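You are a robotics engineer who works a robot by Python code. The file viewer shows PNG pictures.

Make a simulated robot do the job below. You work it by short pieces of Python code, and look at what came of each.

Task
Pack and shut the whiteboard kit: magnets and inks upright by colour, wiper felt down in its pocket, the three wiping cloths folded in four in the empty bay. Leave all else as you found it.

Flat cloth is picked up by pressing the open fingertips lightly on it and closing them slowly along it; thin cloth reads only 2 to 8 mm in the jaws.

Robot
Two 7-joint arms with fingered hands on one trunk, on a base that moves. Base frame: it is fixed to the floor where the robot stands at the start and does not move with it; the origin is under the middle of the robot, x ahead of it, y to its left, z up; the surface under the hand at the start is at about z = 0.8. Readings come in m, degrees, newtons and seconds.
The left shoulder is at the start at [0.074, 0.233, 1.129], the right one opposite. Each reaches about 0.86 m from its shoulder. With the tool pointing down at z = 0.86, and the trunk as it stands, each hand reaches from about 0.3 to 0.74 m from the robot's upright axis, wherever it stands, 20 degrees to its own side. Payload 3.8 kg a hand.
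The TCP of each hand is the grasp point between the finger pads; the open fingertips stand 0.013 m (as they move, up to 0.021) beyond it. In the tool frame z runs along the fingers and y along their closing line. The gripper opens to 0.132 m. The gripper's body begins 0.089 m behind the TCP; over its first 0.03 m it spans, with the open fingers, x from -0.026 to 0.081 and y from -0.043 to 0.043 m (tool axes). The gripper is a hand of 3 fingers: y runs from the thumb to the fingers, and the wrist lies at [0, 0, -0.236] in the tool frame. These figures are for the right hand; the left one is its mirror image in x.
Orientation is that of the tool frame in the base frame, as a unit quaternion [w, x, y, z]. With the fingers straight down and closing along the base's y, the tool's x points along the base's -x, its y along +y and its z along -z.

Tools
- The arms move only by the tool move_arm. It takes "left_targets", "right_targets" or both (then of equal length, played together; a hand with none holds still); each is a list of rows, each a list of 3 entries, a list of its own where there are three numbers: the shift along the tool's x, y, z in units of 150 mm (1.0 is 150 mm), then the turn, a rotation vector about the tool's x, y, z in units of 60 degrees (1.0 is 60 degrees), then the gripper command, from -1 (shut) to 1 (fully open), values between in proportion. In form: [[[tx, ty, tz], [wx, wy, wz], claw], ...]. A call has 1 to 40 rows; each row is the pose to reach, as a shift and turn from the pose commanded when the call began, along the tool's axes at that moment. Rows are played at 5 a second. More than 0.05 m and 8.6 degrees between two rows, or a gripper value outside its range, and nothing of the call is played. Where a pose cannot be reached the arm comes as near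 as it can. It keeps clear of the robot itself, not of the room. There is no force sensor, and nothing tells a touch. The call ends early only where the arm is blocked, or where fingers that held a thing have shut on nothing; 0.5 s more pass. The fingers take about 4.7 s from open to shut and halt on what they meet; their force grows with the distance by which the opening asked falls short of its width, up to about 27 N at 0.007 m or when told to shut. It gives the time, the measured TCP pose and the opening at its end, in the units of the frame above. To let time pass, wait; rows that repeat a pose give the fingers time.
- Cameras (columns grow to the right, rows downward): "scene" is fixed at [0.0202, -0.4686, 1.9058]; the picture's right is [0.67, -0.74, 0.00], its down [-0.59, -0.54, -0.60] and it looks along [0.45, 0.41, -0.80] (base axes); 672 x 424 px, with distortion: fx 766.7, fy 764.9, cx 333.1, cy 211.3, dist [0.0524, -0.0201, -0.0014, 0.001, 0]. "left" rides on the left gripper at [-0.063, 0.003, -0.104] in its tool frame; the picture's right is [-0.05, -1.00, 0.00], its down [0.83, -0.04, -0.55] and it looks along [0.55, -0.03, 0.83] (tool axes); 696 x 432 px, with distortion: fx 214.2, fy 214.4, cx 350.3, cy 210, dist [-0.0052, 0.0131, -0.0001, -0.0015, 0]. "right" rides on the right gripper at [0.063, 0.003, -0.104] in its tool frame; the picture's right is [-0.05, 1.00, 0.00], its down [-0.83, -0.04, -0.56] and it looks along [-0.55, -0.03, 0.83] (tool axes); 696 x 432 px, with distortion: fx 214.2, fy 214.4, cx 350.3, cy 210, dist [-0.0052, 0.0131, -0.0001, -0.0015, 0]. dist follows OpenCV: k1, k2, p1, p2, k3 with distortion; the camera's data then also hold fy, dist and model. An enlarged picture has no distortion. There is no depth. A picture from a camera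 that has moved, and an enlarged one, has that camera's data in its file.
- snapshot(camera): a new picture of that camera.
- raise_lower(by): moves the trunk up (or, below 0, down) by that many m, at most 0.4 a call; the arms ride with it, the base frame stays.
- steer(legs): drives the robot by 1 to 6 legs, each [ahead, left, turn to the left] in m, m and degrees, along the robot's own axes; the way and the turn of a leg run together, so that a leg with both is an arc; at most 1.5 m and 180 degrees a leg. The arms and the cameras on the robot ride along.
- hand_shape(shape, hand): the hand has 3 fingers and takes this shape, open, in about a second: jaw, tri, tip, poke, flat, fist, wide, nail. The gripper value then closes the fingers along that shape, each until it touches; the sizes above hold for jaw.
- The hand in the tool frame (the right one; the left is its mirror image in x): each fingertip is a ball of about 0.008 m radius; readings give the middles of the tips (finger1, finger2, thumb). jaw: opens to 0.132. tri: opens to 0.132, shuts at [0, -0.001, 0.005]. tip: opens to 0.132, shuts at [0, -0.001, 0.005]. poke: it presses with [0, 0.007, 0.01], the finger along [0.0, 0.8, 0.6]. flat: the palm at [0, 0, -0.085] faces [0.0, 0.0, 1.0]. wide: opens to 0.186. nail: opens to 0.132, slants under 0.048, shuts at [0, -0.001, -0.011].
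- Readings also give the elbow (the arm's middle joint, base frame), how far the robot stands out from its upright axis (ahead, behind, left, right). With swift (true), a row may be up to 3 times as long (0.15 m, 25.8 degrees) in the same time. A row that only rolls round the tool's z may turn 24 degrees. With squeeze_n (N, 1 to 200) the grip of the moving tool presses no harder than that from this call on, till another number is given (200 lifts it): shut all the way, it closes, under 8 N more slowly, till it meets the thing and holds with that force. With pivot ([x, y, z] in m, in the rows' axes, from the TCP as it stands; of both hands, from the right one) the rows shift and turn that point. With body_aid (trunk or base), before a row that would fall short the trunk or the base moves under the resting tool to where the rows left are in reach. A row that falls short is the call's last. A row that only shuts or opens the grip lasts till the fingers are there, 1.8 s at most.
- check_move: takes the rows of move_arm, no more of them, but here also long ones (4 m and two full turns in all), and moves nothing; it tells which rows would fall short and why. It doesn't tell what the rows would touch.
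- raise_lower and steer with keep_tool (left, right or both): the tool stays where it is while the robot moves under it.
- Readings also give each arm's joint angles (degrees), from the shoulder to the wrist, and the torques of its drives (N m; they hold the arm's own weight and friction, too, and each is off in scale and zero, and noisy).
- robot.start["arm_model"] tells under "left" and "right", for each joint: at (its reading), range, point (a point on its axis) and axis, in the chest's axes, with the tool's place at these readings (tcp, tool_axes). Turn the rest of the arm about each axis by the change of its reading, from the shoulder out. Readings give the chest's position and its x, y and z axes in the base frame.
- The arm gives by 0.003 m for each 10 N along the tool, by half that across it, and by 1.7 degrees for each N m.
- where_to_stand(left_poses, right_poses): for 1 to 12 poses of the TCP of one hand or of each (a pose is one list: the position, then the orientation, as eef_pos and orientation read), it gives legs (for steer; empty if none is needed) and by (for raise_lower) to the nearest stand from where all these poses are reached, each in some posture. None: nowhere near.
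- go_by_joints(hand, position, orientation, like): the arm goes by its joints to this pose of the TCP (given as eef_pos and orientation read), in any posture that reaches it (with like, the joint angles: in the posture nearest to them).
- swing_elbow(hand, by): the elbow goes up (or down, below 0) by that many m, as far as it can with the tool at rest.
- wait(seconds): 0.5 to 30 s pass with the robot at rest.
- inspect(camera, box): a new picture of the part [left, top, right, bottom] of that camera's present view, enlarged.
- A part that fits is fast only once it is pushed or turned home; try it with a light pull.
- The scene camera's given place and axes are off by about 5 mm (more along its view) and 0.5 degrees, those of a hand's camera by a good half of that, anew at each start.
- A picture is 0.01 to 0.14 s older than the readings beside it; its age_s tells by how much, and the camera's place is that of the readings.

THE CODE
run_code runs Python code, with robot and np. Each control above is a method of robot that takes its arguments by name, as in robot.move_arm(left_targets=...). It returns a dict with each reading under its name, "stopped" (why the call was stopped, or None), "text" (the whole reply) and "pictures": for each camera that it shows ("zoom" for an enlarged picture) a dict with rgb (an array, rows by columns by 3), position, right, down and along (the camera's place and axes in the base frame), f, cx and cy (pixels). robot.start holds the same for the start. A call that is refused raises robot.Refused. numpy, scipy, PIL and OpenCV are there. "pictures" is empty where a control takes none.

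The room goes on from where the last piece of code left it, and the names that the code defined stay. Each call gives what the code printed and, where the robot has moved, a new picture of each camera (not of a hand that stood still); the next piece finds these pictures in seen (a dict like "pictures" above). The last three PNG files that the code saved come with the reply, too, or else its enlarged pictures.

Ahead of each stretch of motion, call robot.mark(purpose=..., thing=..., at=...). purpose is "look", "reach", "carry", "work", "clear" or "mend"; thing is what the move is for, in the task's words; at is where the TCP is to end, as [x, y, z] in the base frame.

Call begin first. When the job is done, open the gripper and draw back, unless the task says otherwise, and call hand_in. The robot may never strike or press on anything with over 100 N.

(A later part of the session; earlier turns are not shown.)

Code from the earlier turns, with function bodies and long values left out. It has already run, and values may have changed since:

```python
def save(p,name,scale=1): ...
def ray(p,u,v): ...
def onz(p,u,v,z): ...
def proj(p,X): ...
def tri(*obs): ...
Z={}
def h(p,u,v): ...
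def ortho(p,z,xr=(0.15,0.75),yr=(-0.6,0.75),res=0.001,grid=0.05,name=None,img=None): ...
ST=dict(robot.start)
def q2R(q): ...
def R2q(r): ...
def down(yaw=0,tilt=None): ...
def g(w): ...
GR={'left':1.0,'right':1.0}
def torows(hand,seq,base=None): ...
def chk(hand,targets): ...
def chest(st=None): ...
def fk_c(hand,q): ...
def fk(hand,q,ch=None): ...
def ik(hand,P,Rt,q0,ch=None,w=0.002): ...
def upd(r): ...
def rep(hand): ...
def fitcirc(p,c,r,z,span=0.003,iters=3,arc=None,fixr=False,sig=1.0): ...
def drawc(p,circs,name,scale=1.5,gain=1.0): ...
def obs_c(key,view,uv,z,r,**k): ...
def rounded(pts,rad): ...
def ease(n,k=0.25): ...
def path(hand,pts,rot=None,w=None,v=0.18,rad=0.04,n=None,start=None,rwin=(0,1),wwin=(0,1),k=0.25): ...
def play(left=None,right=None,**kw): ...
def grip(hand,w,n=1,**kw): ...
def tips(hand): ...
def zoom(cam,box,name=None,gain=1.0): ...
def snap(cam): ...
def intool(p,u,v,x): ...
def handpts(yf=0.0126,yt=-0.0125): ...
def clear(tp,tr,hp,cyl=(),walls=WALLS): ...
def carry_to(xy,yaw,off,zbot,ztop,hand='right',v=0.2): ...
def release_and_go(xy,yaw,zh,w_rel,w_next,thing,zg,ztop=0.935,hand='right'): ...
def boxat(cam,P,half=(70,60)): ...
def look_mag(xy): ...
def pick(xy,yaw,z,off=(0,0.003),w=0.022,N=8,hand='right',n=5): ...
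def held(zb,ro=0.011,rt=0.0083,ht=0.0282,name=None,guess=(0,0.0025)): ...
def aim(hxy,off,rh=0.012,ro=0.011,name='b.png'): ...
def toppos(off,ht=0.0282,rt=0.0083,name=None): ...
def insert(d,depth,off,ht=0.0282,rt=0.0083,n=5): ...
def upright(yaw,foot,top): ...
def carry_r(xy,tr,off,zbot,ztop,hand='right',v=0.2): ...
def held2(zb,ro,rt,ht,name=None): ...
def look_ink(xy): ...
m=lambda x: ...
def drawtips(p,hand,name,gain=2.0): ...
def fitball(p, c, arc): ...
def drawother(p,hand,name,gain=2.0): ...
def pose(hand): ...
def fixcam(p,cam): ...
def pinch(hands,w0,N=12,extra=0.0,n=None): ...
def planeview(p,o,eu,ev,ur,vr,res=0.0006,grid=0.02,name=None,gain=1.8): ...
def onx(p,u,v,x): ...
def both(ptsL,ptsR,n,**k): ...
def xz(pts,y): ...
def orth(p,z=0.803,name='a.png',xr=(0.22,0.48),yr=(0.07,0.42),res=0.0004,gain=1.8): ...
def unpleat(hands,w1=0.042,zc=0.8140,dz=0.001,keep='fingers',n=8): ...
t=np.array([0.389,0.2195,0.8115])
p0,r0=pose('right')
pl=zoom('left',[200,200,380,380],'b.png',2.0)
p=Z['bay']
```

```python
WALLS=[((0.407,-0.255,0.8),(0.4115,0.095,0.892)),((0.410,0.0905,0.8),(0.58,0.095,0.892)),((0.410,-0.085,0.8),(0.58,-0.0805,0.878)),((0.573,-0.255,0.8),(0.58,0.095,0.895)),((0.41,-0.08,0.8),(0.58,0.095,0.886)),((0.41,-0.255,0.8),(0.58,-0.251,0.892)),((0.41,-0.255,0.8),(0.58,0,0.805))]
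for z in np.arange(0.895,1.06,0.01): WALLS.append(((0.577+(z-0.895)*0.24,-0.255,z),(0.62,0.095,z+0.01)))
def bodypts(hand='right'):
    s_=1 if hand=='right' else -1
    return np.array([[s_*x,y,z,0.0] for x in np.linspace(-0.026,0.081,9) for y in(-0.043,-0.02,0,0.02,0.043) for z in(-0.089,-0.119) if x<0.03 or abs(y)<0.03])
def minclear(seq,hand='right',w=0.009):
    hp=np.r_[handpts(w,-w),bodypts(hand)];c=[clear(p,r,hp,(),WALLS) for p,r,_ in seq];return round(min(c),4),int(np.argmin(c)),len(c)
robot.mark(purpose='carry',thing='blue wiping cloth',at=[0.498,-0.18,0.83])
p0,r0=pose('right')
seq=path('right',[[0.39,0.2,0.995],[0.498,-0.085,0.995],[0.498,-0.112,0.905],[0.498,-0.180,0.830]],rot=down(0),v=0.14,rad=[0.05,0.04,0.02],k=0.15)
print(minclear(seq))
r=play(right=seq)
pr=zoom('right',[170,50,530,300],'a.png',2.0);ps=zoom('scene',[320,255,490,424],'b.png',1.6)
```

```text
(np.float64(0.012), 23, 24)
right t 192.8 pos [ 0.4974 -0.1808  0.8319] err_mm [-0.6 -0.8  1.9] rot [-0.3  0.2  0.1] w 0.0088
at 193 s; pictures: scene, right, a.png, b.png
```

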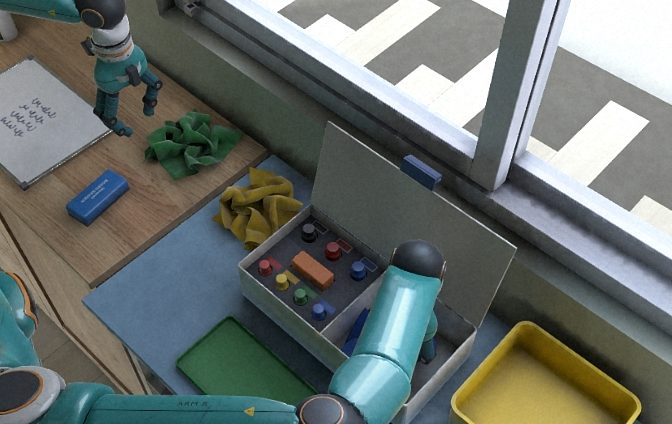

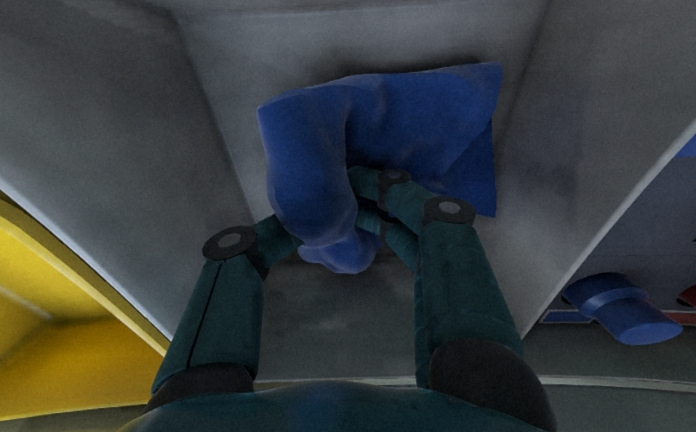

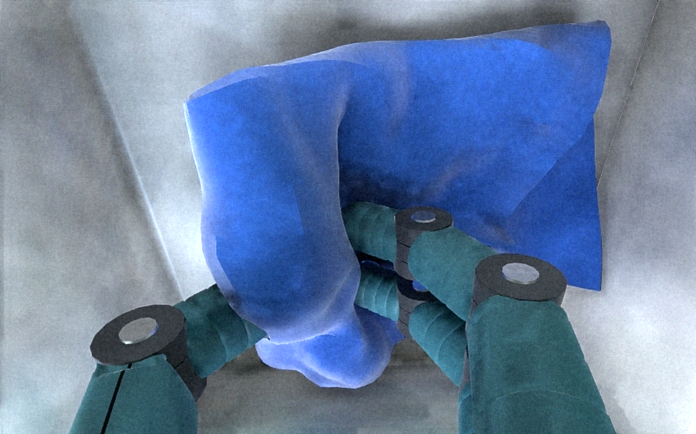

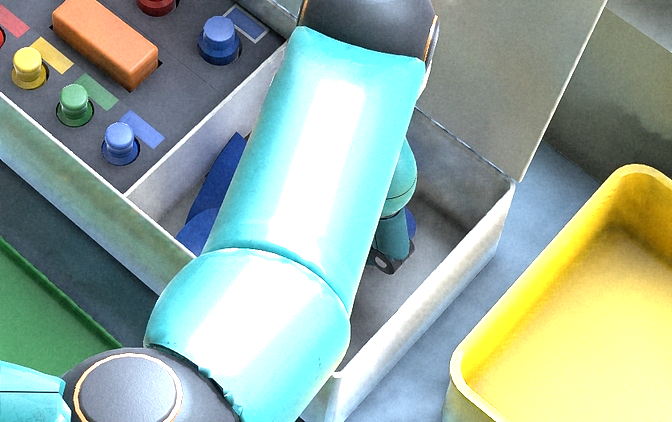

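```python
robot.mark(purpose='clear',thing='blue wiping cloth',at=[0.49,-0.23,0.96])
p0,r0=pose('right')
seq=[(p0+[0,-0.001*i,0.002*i],r0,g(w)) for i,w in enumerate((0.016,0.022,0.028))]
seq+=path('right',[[0.498,-0.189,0.858],[0.498,-0.212,0.888],[0.495,-0.232,0.925],[0.47,-0.235,0.97]],start=seq[-1],v=0.1,rad=0.015,k=0.15,w=0.037,wwin=(0.5,1))
print(minclear(seq,w=0.023))
r=play(right=seq)
pr=zoom('right',[290,90,510,260],'a.png',2.0);ps=zoom('scene',[320,255,490,424],'b.png',1.6)
```

```text
(np.float64(0.0002), 6, 13)
right t 196.3 pos [ 0.4696 -0.2339  0.9702] err_mm [-0.4  1.1  0.2] rot [-0.3  0.1  0. ] w 0.0368
at 196 s; pictures: scene, right, a.png, b.png
```

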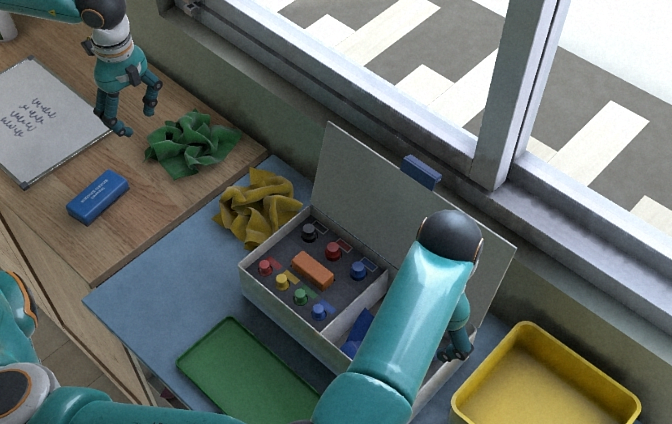

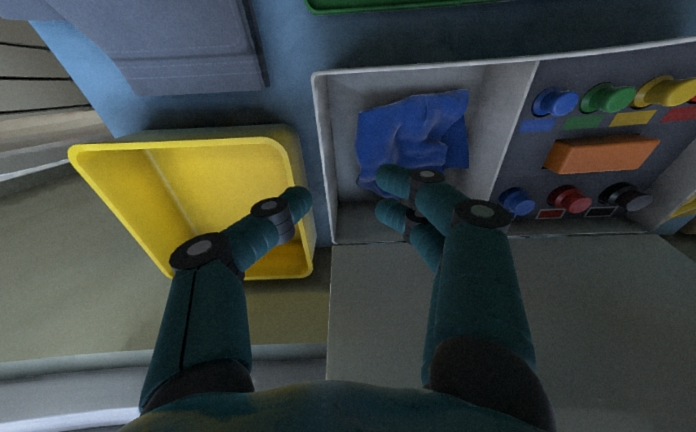

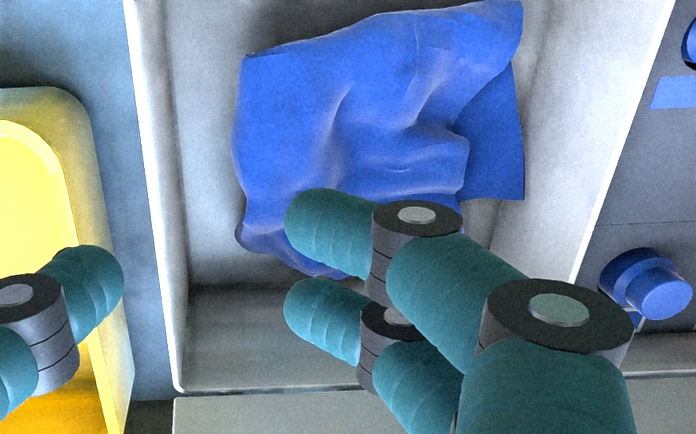

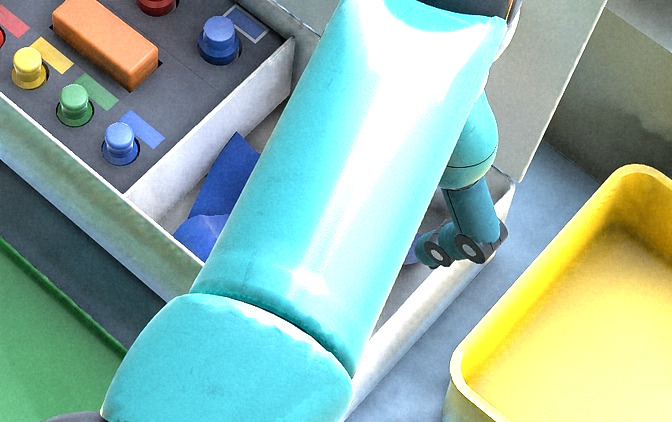

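```python
Z['bay_r0']=zoom('right',[345,80,485,210])
robot.mark(purpose='reach',thing='yellow wiping cloth',at=[0.44,0.10,0.98])
r=play(right=path('right',[[0.47,-0.06,0.99]],rot=down(60),n=11))
pr=zoom('right',boxat('right',[0.49,-0.17,0.82],(100,75)),'a.png',2.0);Z['bay_r1']=pr
_=orth(pr,z=0.815,name='b.png',xr=(0.39,0.60),yr=(-0.27,-0.06),res=0.0003,gain=2.2)
_=orth(Z['bay_r0'],z=0.815,name='c.png',xr=(0.39,0.60),yr=(-0.27,-0.06),res=0.0003,gain=2.2)
```

```text
right t 198.9 pos [ 0.4704 -0.0606  0.9902] err_mm [ 0.4 -0.6  0.2] rot [ 0.   0.1 60.1] w 0.0368
at 199 s; pictures: scene, right, a.png, b.png, c.png
```

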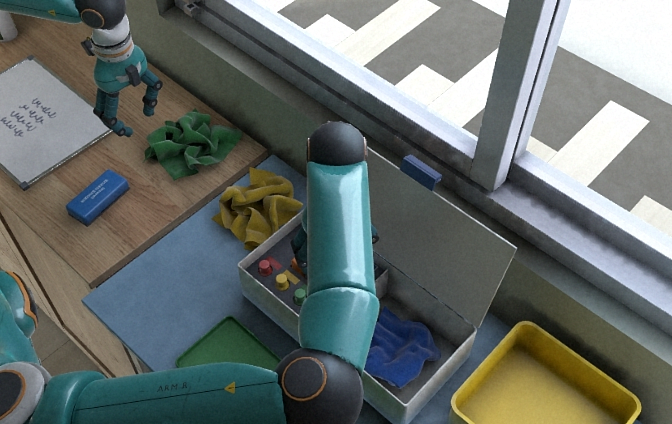

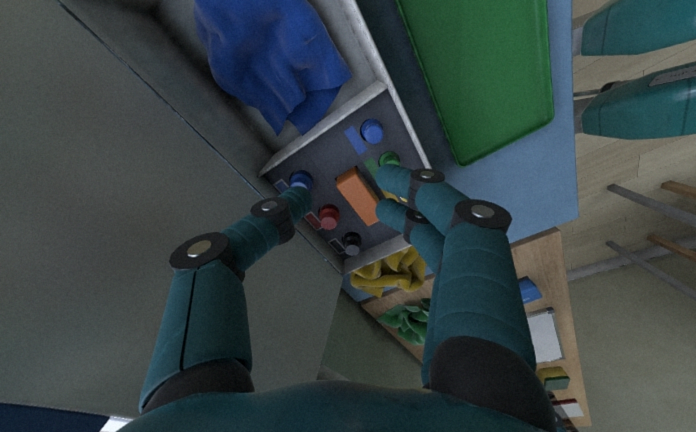

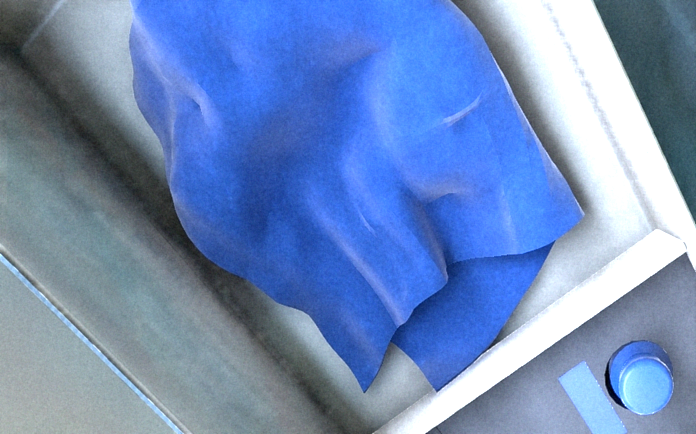

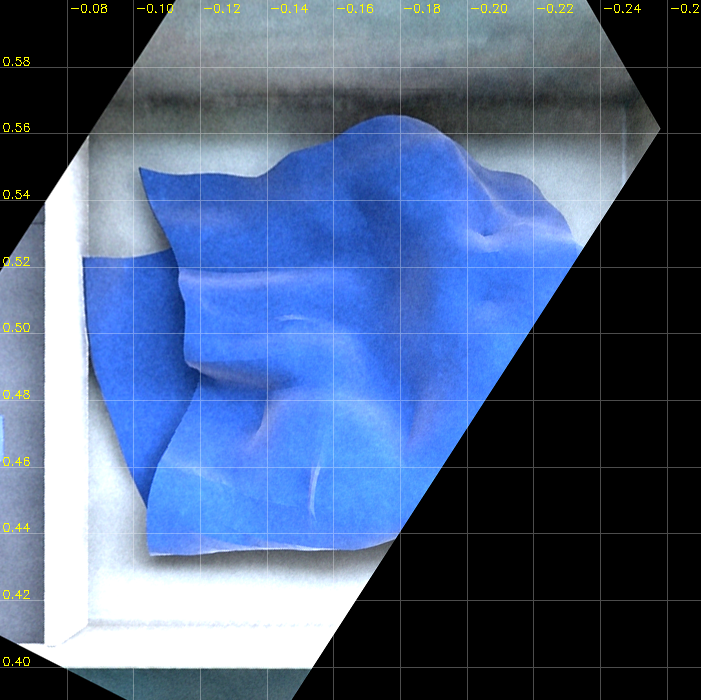

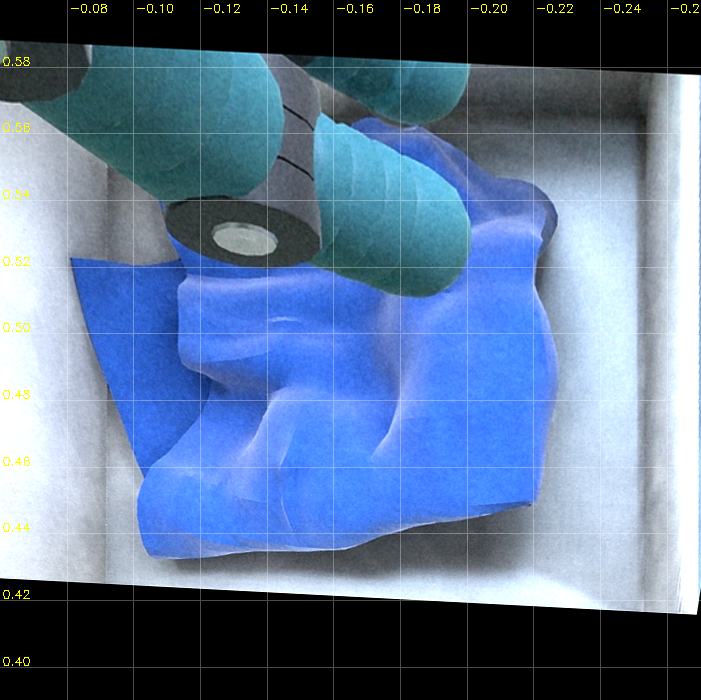

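```python
def ony(p,u,v,y):
    o,d=ray(p,u,v);return o+d*(y-o[1])/d[1]
for y in(0.22,0.235): print(y,[ony(pl,*uv,y) for uv in[(421,110),(381,83),(431,128)]])
f=fixcam(robot.inspect(camera='scene',box=[100,170,260,310])['pictures']['zoom'],'scene')
for y in(0.20,0.21,0.22): print(y,[ony(f,*uv,y) for uv in[(388,185),(420,203),(262,308)]])
ps=zoom('scene',[360,295,460,400],'a.png',2.2)
pr=zoom('right',[220,50,360,150],'b.png',2.6)
Z['y_s']=zoom('scene',[200,155,320,260],'c.png',1.8)
```

```text
0.22 [array([0.4318, 0.22  , 0.8065]), array([0.4006, 0.22  , 0.7803]), array([0.4401, 0.22  , 0.8229])]
0.235 [array([0.434 , 0.235 , 0.8224]), array([0.4047, 0.235 , 0.7979]), array([0.4417, 0.235 , 0.8378])]
0.2 [array([0.422 , 0.2   , 0.8698]), array([0.4395, 0.2   , 0.8342]), array([0.3284, 0.2   , 0.8524])]
0.21 [array([0.428 , 0.21  , 0.8542]), array([0.4458, 0.21  , 0.8181]), array([0.333 , 0.21  , 0.8366])]
0.22 [array([0.434 , 0.22  , 0.8387]), array([0.452 , 0.22  , 0.8021]), array([0.3375, 0.22  , 0.8208])]
at 199 s; pictures: a.png, b.png, c.png
```

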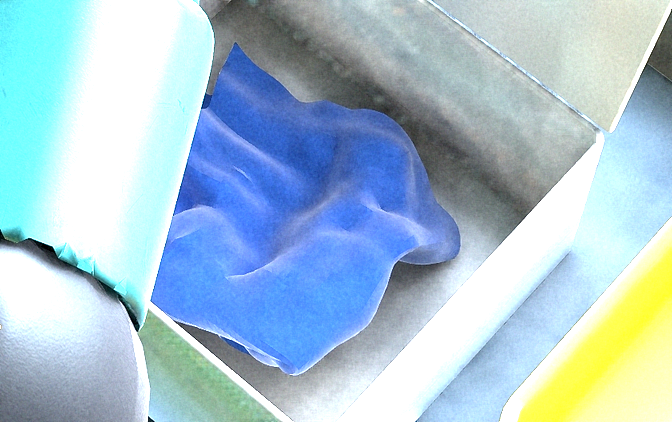

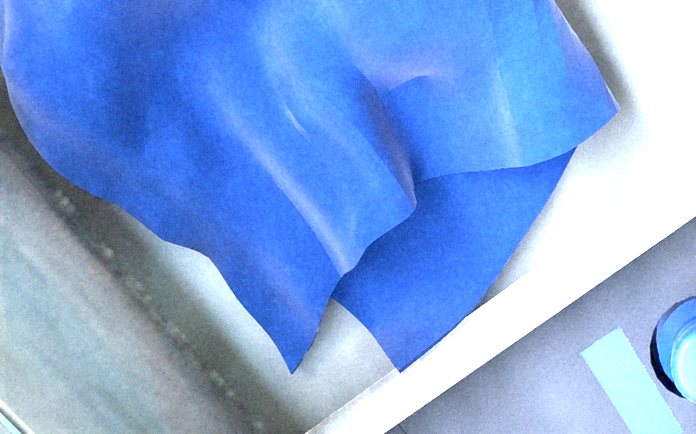

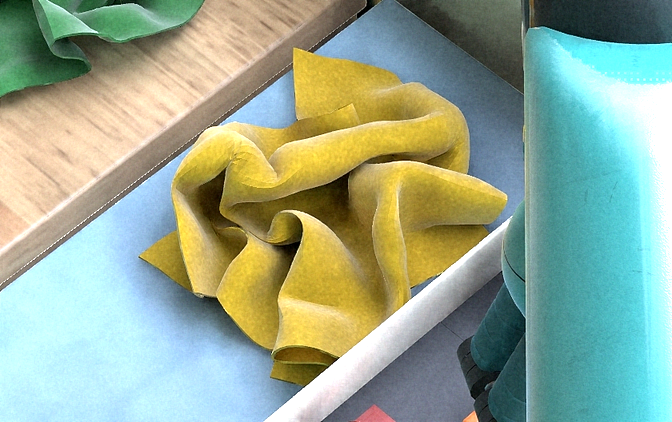

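```python
robot.mark(purpose='mend',thing='blue wiping cloth',at=[0.528,-0.15,0.822])
t=np.array([0.528,-0.150,0.820])
a=path('right',[[0.52,-0.148,0.95],[t[0],t[1],0.90],t],rot=down(0),w=0.036,v=0.13,rwin=(0,0.55),rad=0.03)
print(minclear(a,w=0.027))
b=path('left',[[0.46,0.52,1.0]],n=10)
r=play(right=a,left=b);print(ST['right_fingertips'],ST['right_joint torques'])
pr=zoom('right',[230,70,470,290],'a.png',2.2)
```

```text
(np.float64(0.002), 19, 20)
left t 203.1 pos [0.4587 0.5199 1.0002] err_mm [-1.3 -0.1  0.2] rot [-0.1 -0.3 89.8] w 0.0369
right t 203.1 pos [ 0.5279 -0.1501  0.8224] err_mm [-0.1 -0.1  2.4] rot [ 0.1 -0.1 -0.5] w 0.0369
[[0.0121, 0.0271, 0.0047], [-0.0112, 0.0276, 0.0063], [0.0003, -0.0273, 0.0038]] [12.79, 5.15, 4.29, -0.46, 0.1, -0.24, -0.02]
at 203 s; pictures: scene, right, left, a.png
```

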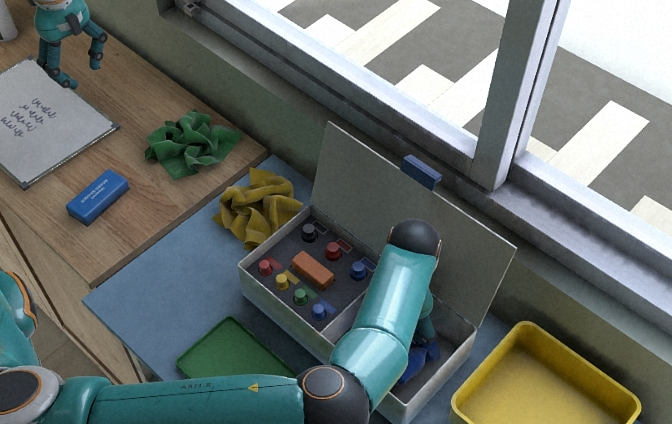

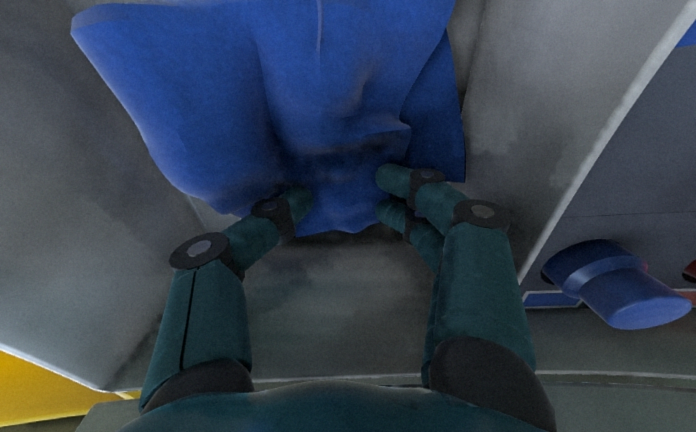

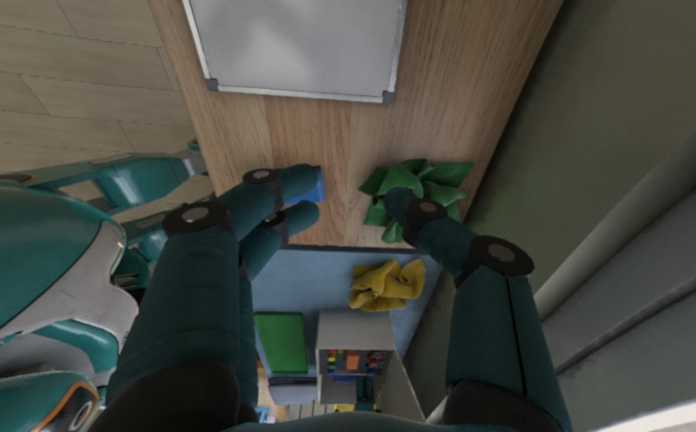

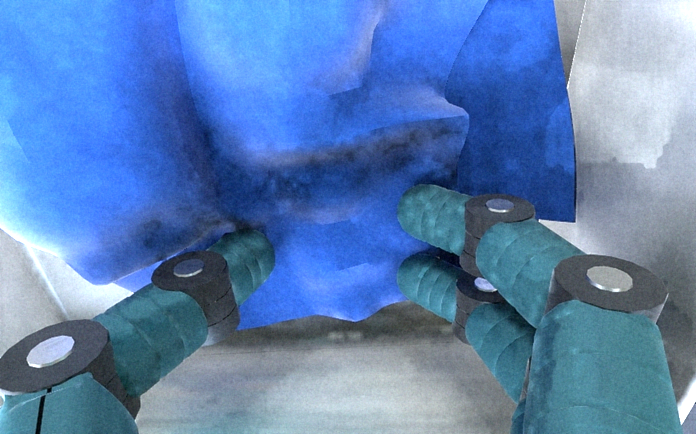

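```python
r=pinch('right',0.037,N=12,extra=0.001)
pr=zoom('right',[260,110,440,280],'a.png',2.2)
p0,r0=pose('right')
r=play(right=path('right',[p0+[0,-0.005,0.06],p0+[-0.025,-0.012,0.13]],n=8));print(ST['right_fingertips'])
pr=zoom('right',[230,70,470,290],'b.png',2.2);pl=zoom('left',[315,345,415,415],'c.png',2.0)
```

```text
right t 205.3 pos [ 0.5278 -0.1498  0.8189] err_mm [-0.1  0.3 -2.5] rot [ 0.2  0.  -0.3] w 0.0082
right [[0.0121, 0.0065, 0.0038], [-0.0127, 0.0069, 0.0032], [-0.0002, -0.0065, 0.0008]] [14.82, 6.82, 5.5, -0.62, 0.0, 0.04, -0.05]
right t 207.6 pos [ 0.5028 -0.1617  0.9485] err_mm [ 0.   0.1 -0.4] rot [ 0.3  0.  -0.3] w 0.0063
[[0.0121, 0.0065, 0.0038], [-0.0123, 0.0058, 0.0026], [-0.0002, -0.0065, 0.0008]]
at 208 s; pictures: scene, right, a.png, b.png, c.png
```

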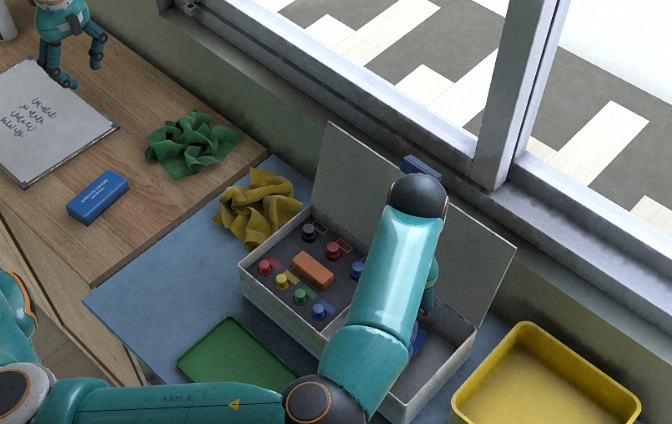

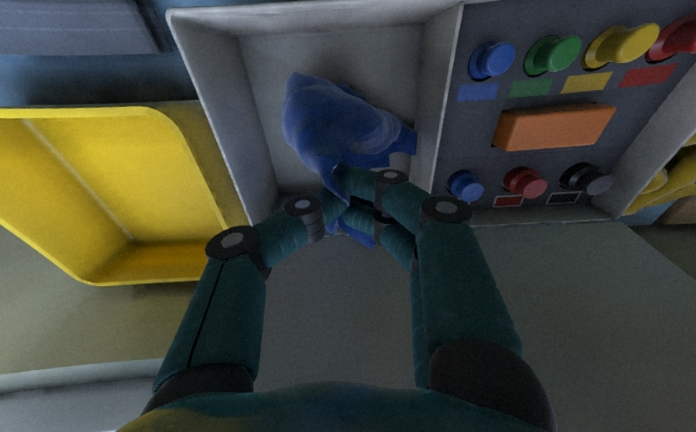

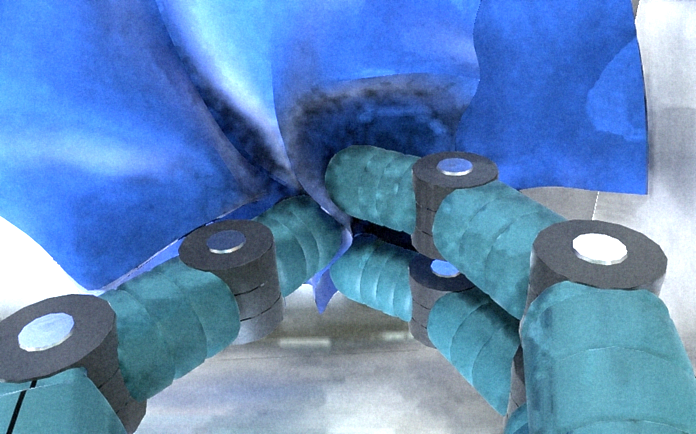

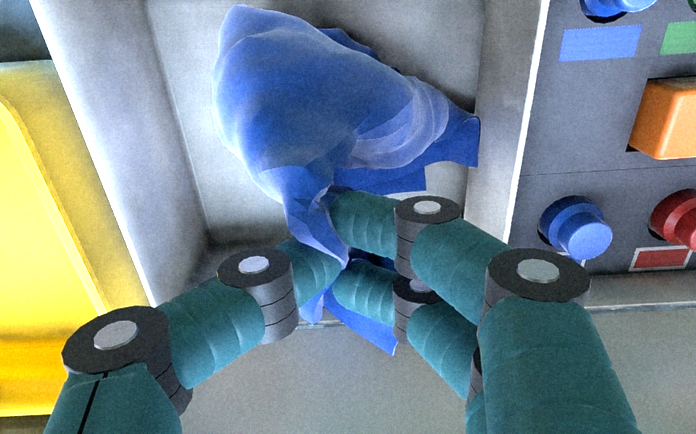

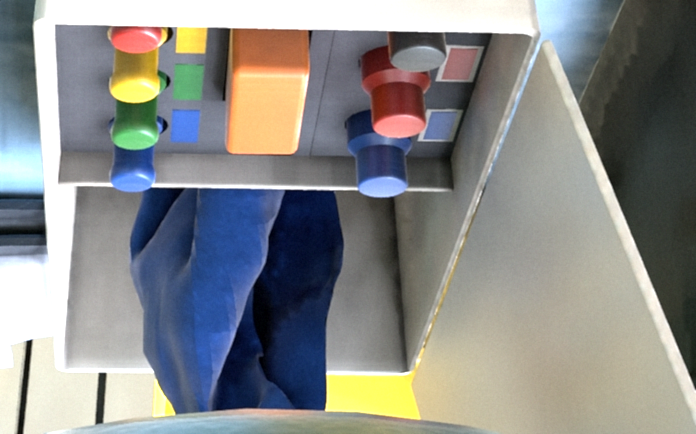

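```python
robot.mark(purpose='mend',thing='blue wiping cloth',at=[0.36,0.24,1.14])
seq=path('right',[[0.47,-0.16,1.21],[0.35,-0.05,1.215],[0.35,0.24,1.14]],rot=down(135),v=0.2,rad=0.07,rwin=(0.15,1))
print(robot.check_move(right_targets=torows('right',seq))['text'][:200],len(seq))
r=play(right=seq)
pl=zoom('left',boxat('left',[0.35,0.24,0.96],(120,100)),'a.png',2.0);pr=zoom('right',[250,50,450,290],'b.png',2.0);ps=zoom('scene',[40,100,280,340],'c.png',2.0)
```

```text
every row is in reach
right fingertips at the last pose, as now bent (base frame): [[0.352, 0.227, 1.135], [0.335, 0.244, 1.135], [0.353, 0.245, 1.137]] 29
right t 214.1 pos [0.3484 0.2404 1.1383] err_mm [-1.6  0.4 -1.7] rot [ -0.3   0.4 135. ] w 0.0048
at 215 s; pictures: scene, right, a.png, b.png, c.png
```

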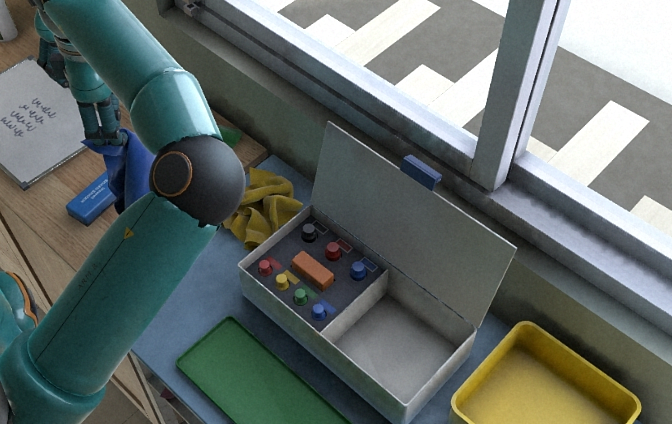

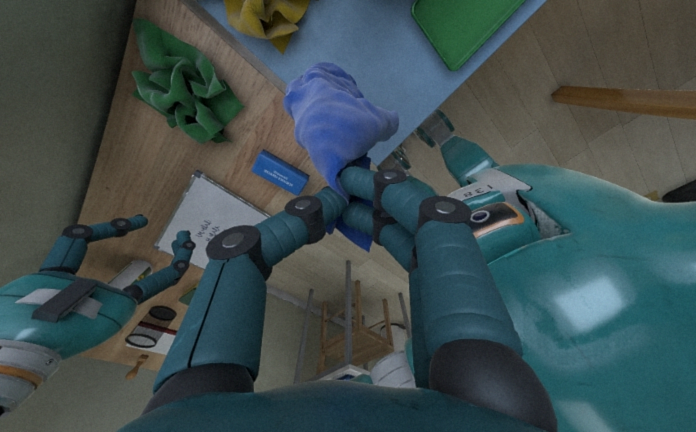

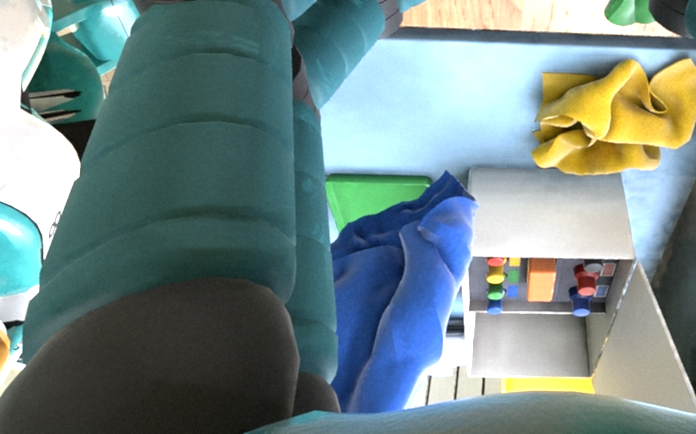

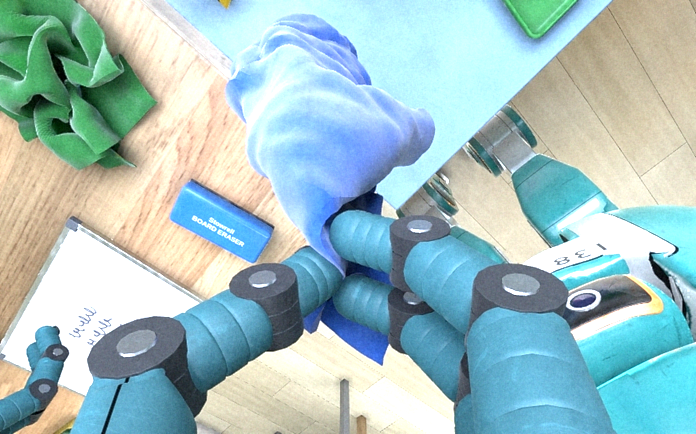

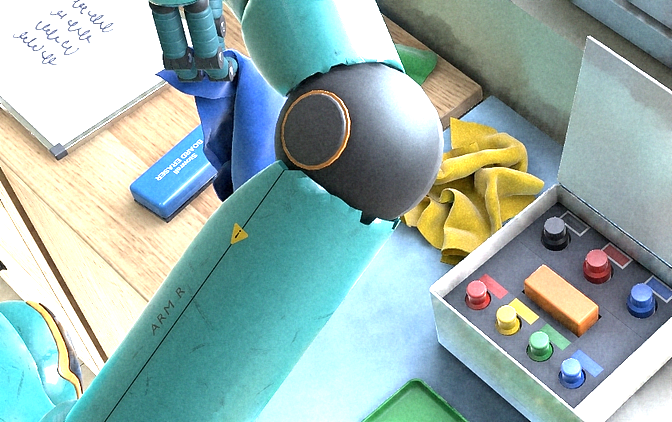

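```python
seq=path('right',[[0.35,0.345,1.125],[0.35,0.335,1.085],[0.35,0.075,0.875]],rot=down(105),v=0.15,rad=0.025,k=0.15,rwin=(0,0.4))
print(robot.check_move(right_targets=torows('right',seq))['text'][:200],len(seq))
b=path('left',[[0.46,0.52,1.0],[0.38,0.36,0.95]],n=len(seq),k=0.2)
b=[(pose('left')[0],pose('left')[1],GR['left'])]*(len(seq)-9)+path('left',[[0.37,0.37,0.95]],n=11)
r=play(right=seq,left=b)
pl=zoom('left',[230,130,450,340],'a.png',2.0);pr=zoom('right',[250,150,450,340],'b.png',2.0);ps=zoom('scene',[90,190,280,360],'c.png',2.0)
```

```text
every row is in reach
right fingertips at the last pose, as now bent (base frame): [[0.347, 0.062, 0.87], [0.342, 0.086, 0.87], [0.357, 0.077, 0.872]] 19
left t 219.8 pos [0.3711 0.3693 0.9502] err_mm [ 1.1 -0.7  0.2] rot [ 0.  -0.3 89.8] w 0.0369
right t 219.8 pos [0.3508 0.0757 0.8744] err_mm [ 0.8  0.7 -0.6] rot [  0.3  -0.3 105.1] w 0.0048
at 220 s; pictures: scene, right, left, a.png, b.png, c.png
```

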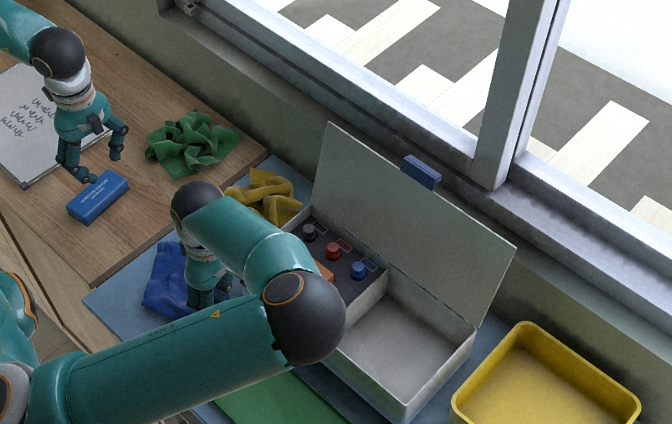

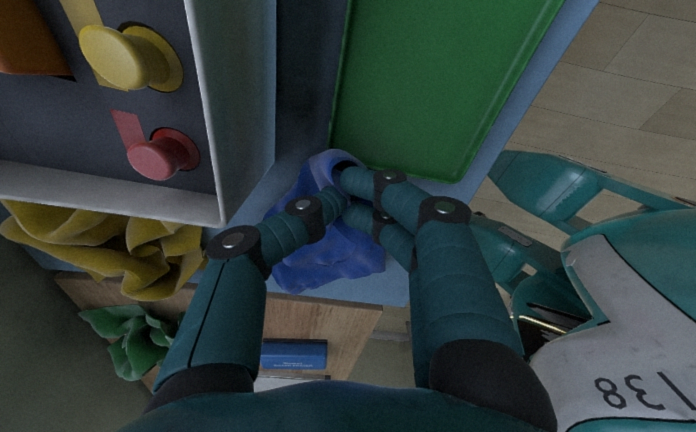

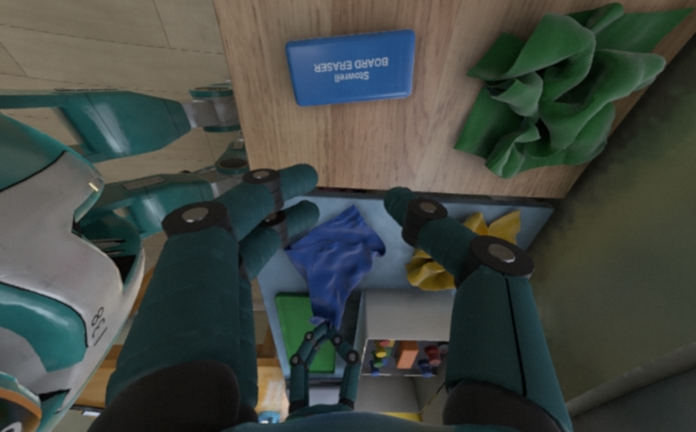

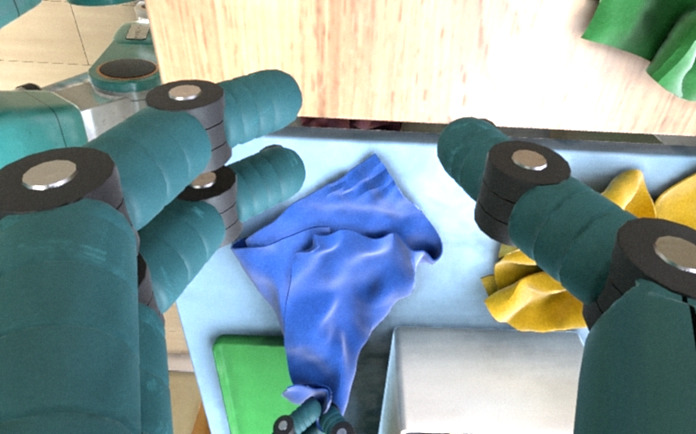

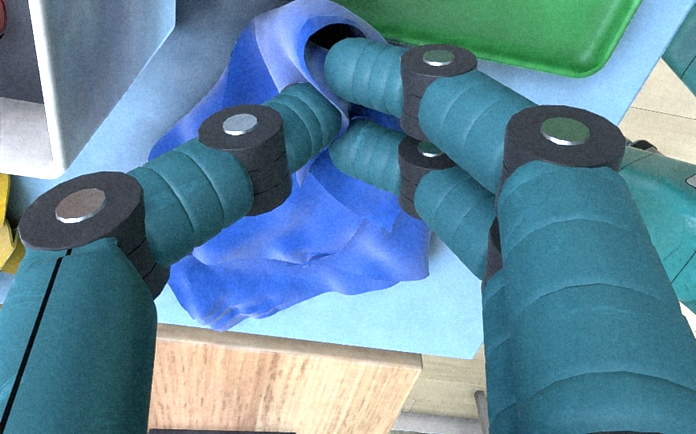

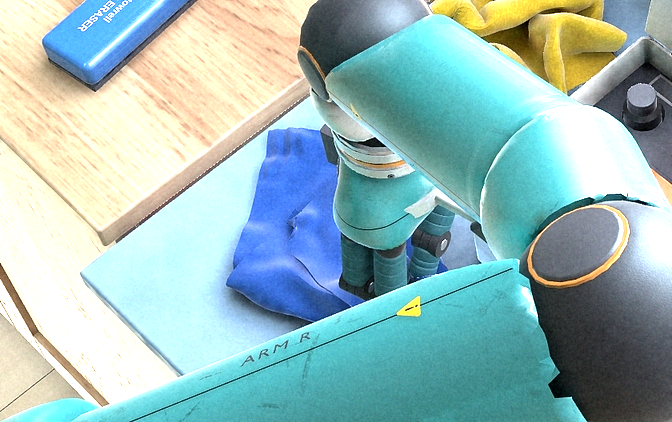

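```python
pl=zoom('left',[280,195,400,335],'a.png',2.2);pl2=zoom('left',[285,200,390,275],'b.png',2.2);ps=zoom('scene',[135,235,215,325],'c.png',2.2)
```

```text
at 220 s; pictures: a.png, b.png, c.png
```

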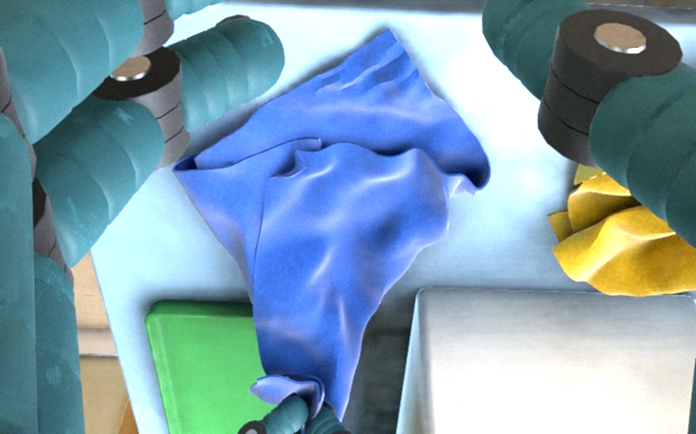

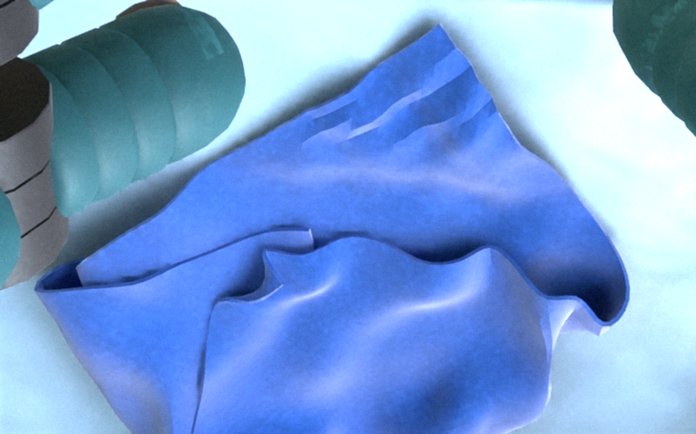

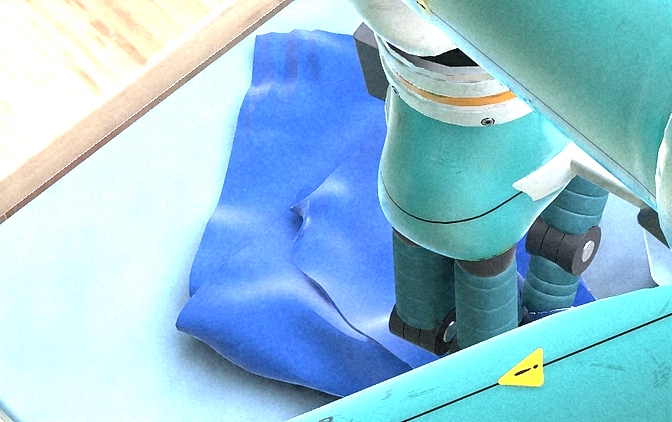

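```python
print('B',tri((pl2,281,287),(ps,291,209)),'C',tri((pl2,439,24),(ps,256,35)),'fold',tri((pl2,36,289),(ps,176,326)))
print([onz(pl2,*uv,0.812) for uv in[(216,300),(350,238),(490,249),(196,420),(548,310)]])
_=orth(pl,z=0.812,name='a.png',gain=2.2,xr=(0.25,0.45),yr=(0.04,0.30),res=0.0003)
```

```text
B (array([0.342 , 0.1996, 0.8153]), [0.0013, 0.0013]) C (array([0.3825, 0.275 , 0.8045]), [0.002, 0.002]) fold (array([0.2807, 0.1938, 0.8145]), [0.0022, 0.0022])
[array([0.3255, 0.1903, 0.812 ]), array([0.361 , 0.2141, 0.812 ]), array([0.3975, 0.212 , 0.812 ]), array([0.3178, 0.142 , 0.812 ]), array([0.415 , 0.1907, 0.812 ])]
at 220 s; pictures: a.png
```

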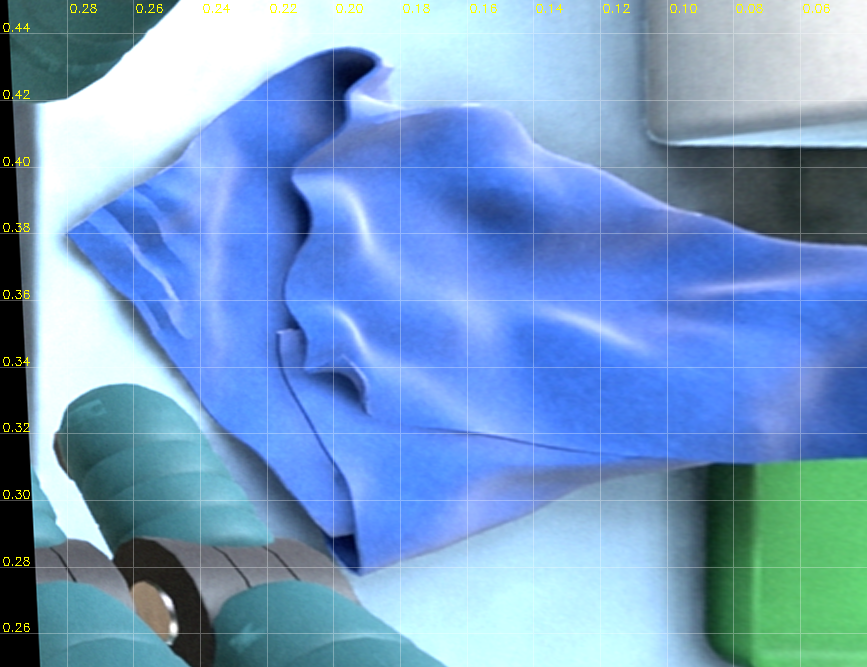

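```python
t=np.array([0.364,0.184,0.8135])
a=path('right',[[0.350,0.070,0.865]],rot=down(105,tilt=[10,0,0]),n=6)
b=path('left',[[0.365,0.195,0.88],[t[0],t[1],0.85],t],rot=down(90),w=0.037,n=11,rad=0.025)
r=play(left=b,right=a);print(ST['left_fingertips'],ST['left_joint torques'])
pl=zoom('left',[260,110,440,280],'a.png',2.0)
r=pinch('left',0.037,N=12,extra=0.001)
pl=zoom('left',[260,110,440,280],'b.png',2.0)
```

```text
left t 222.4 pos [0.3646 0.183  0.8159] err_mm [ 0.6 -1.   2.4] rot [-0.1 -0.  90.2] w 0.0372
right t 222.4 pos [0.3494 0.0702 0.8652] err_mm [-0.6  0.2  0.2] rot [  6.8  -9.  104.9] w 0.0048
[[-0.011, 0.0261, 0.0052], [0.0119, 0.0261, 0.0051], [0.0002, -0.0269, 0.0042]] [13.59, 2.8, 4.99, -0.77, -0.17, 0.0, 0.04]
left t 224.4 pos [0.3644 0.1833 0.814 ] err_mm [-0.2  0.3 -0.9] rot [-0.1 -0.  90.2] w 0.009
left [[-0.0116, 0.0087, 0.0033], [0.012, 0.0084, 0.0026], [0.0001, -0.005, 0.0009]] [15.01, 4.02, 5.66, -0.27, -0.12, 0.01, 0.05]
at 225 s; pictures: scene, right, left, a.png, b.png
```

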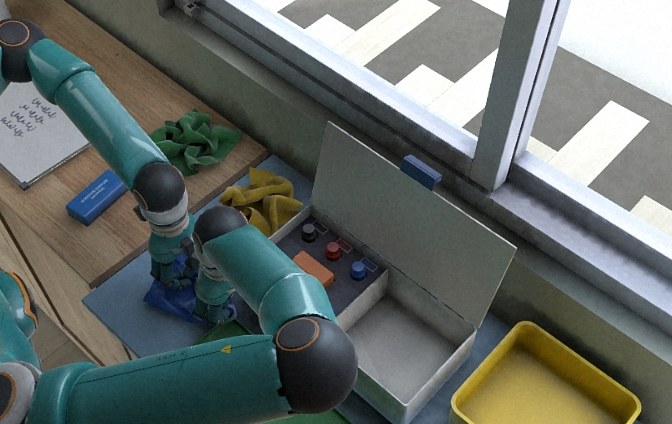

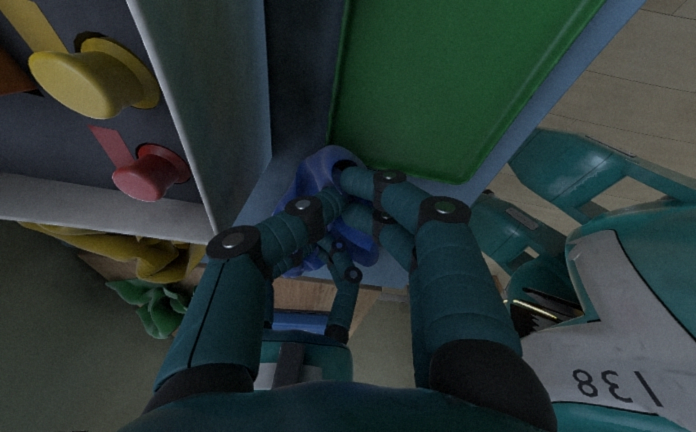

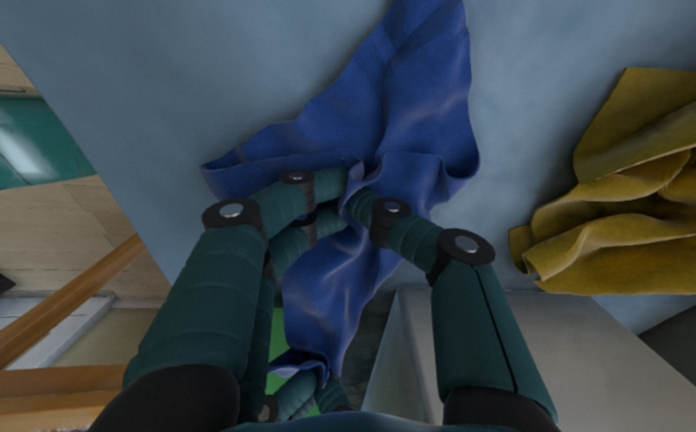

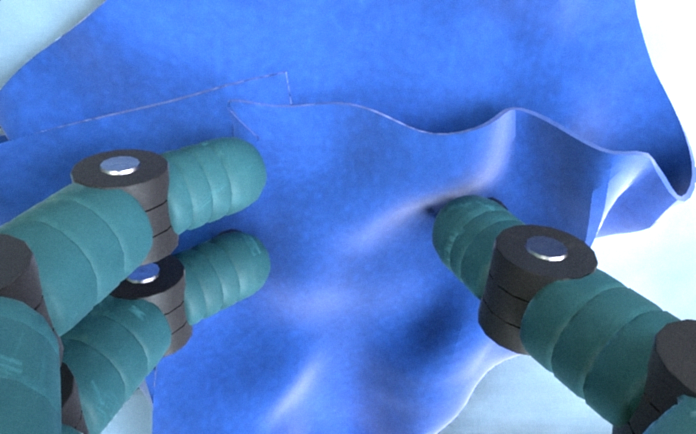

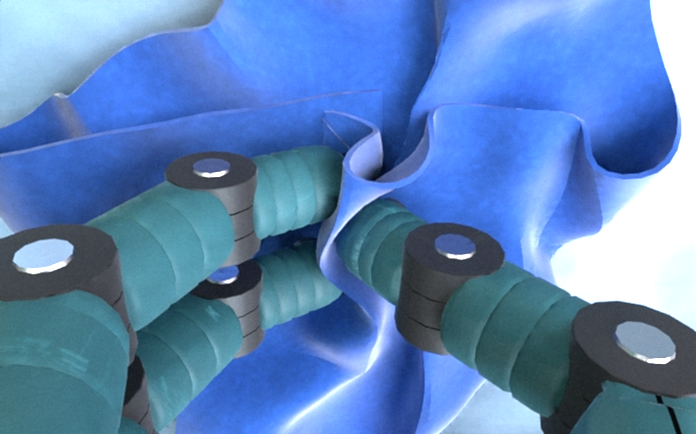

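```python
pl_,_=pose('left');pr_,_=pose('right')
b=path('left',[pl_+[0,0.015,0.06],[0.36,0.315,1.08]],rot=down(90),n=14,rad=0.05)
a=path('right',[pr_+[0,0.01,0.05],[0.36,0.165,1.08]],rot=down(140),n=14,rad=0.05)
r=play(left=b,right=a)
pr=zoom('right',[250,50,450,350],'a.png',1.8);pl=zoom('left',[270,80,450,370],'b.png',1.8);ps=zoom('scene',[60,110,300,340],'c.png',1.8)
```

```text
left t 228.0 pos [0.3604 0.3163 1.0794] err_mm [ 0.4  1.3 -0.6] rot [-0.1 -0.1 90.3] w 0.0081
right t 228.0 pos [0.3605 0.165  1.0806] err_mm [0.5 0.  0.6] rot [  0.1  -0.1 139.9] w 0.0047
at 229 s; pictures: scene, right, left, a.png, b.png, c.png
```

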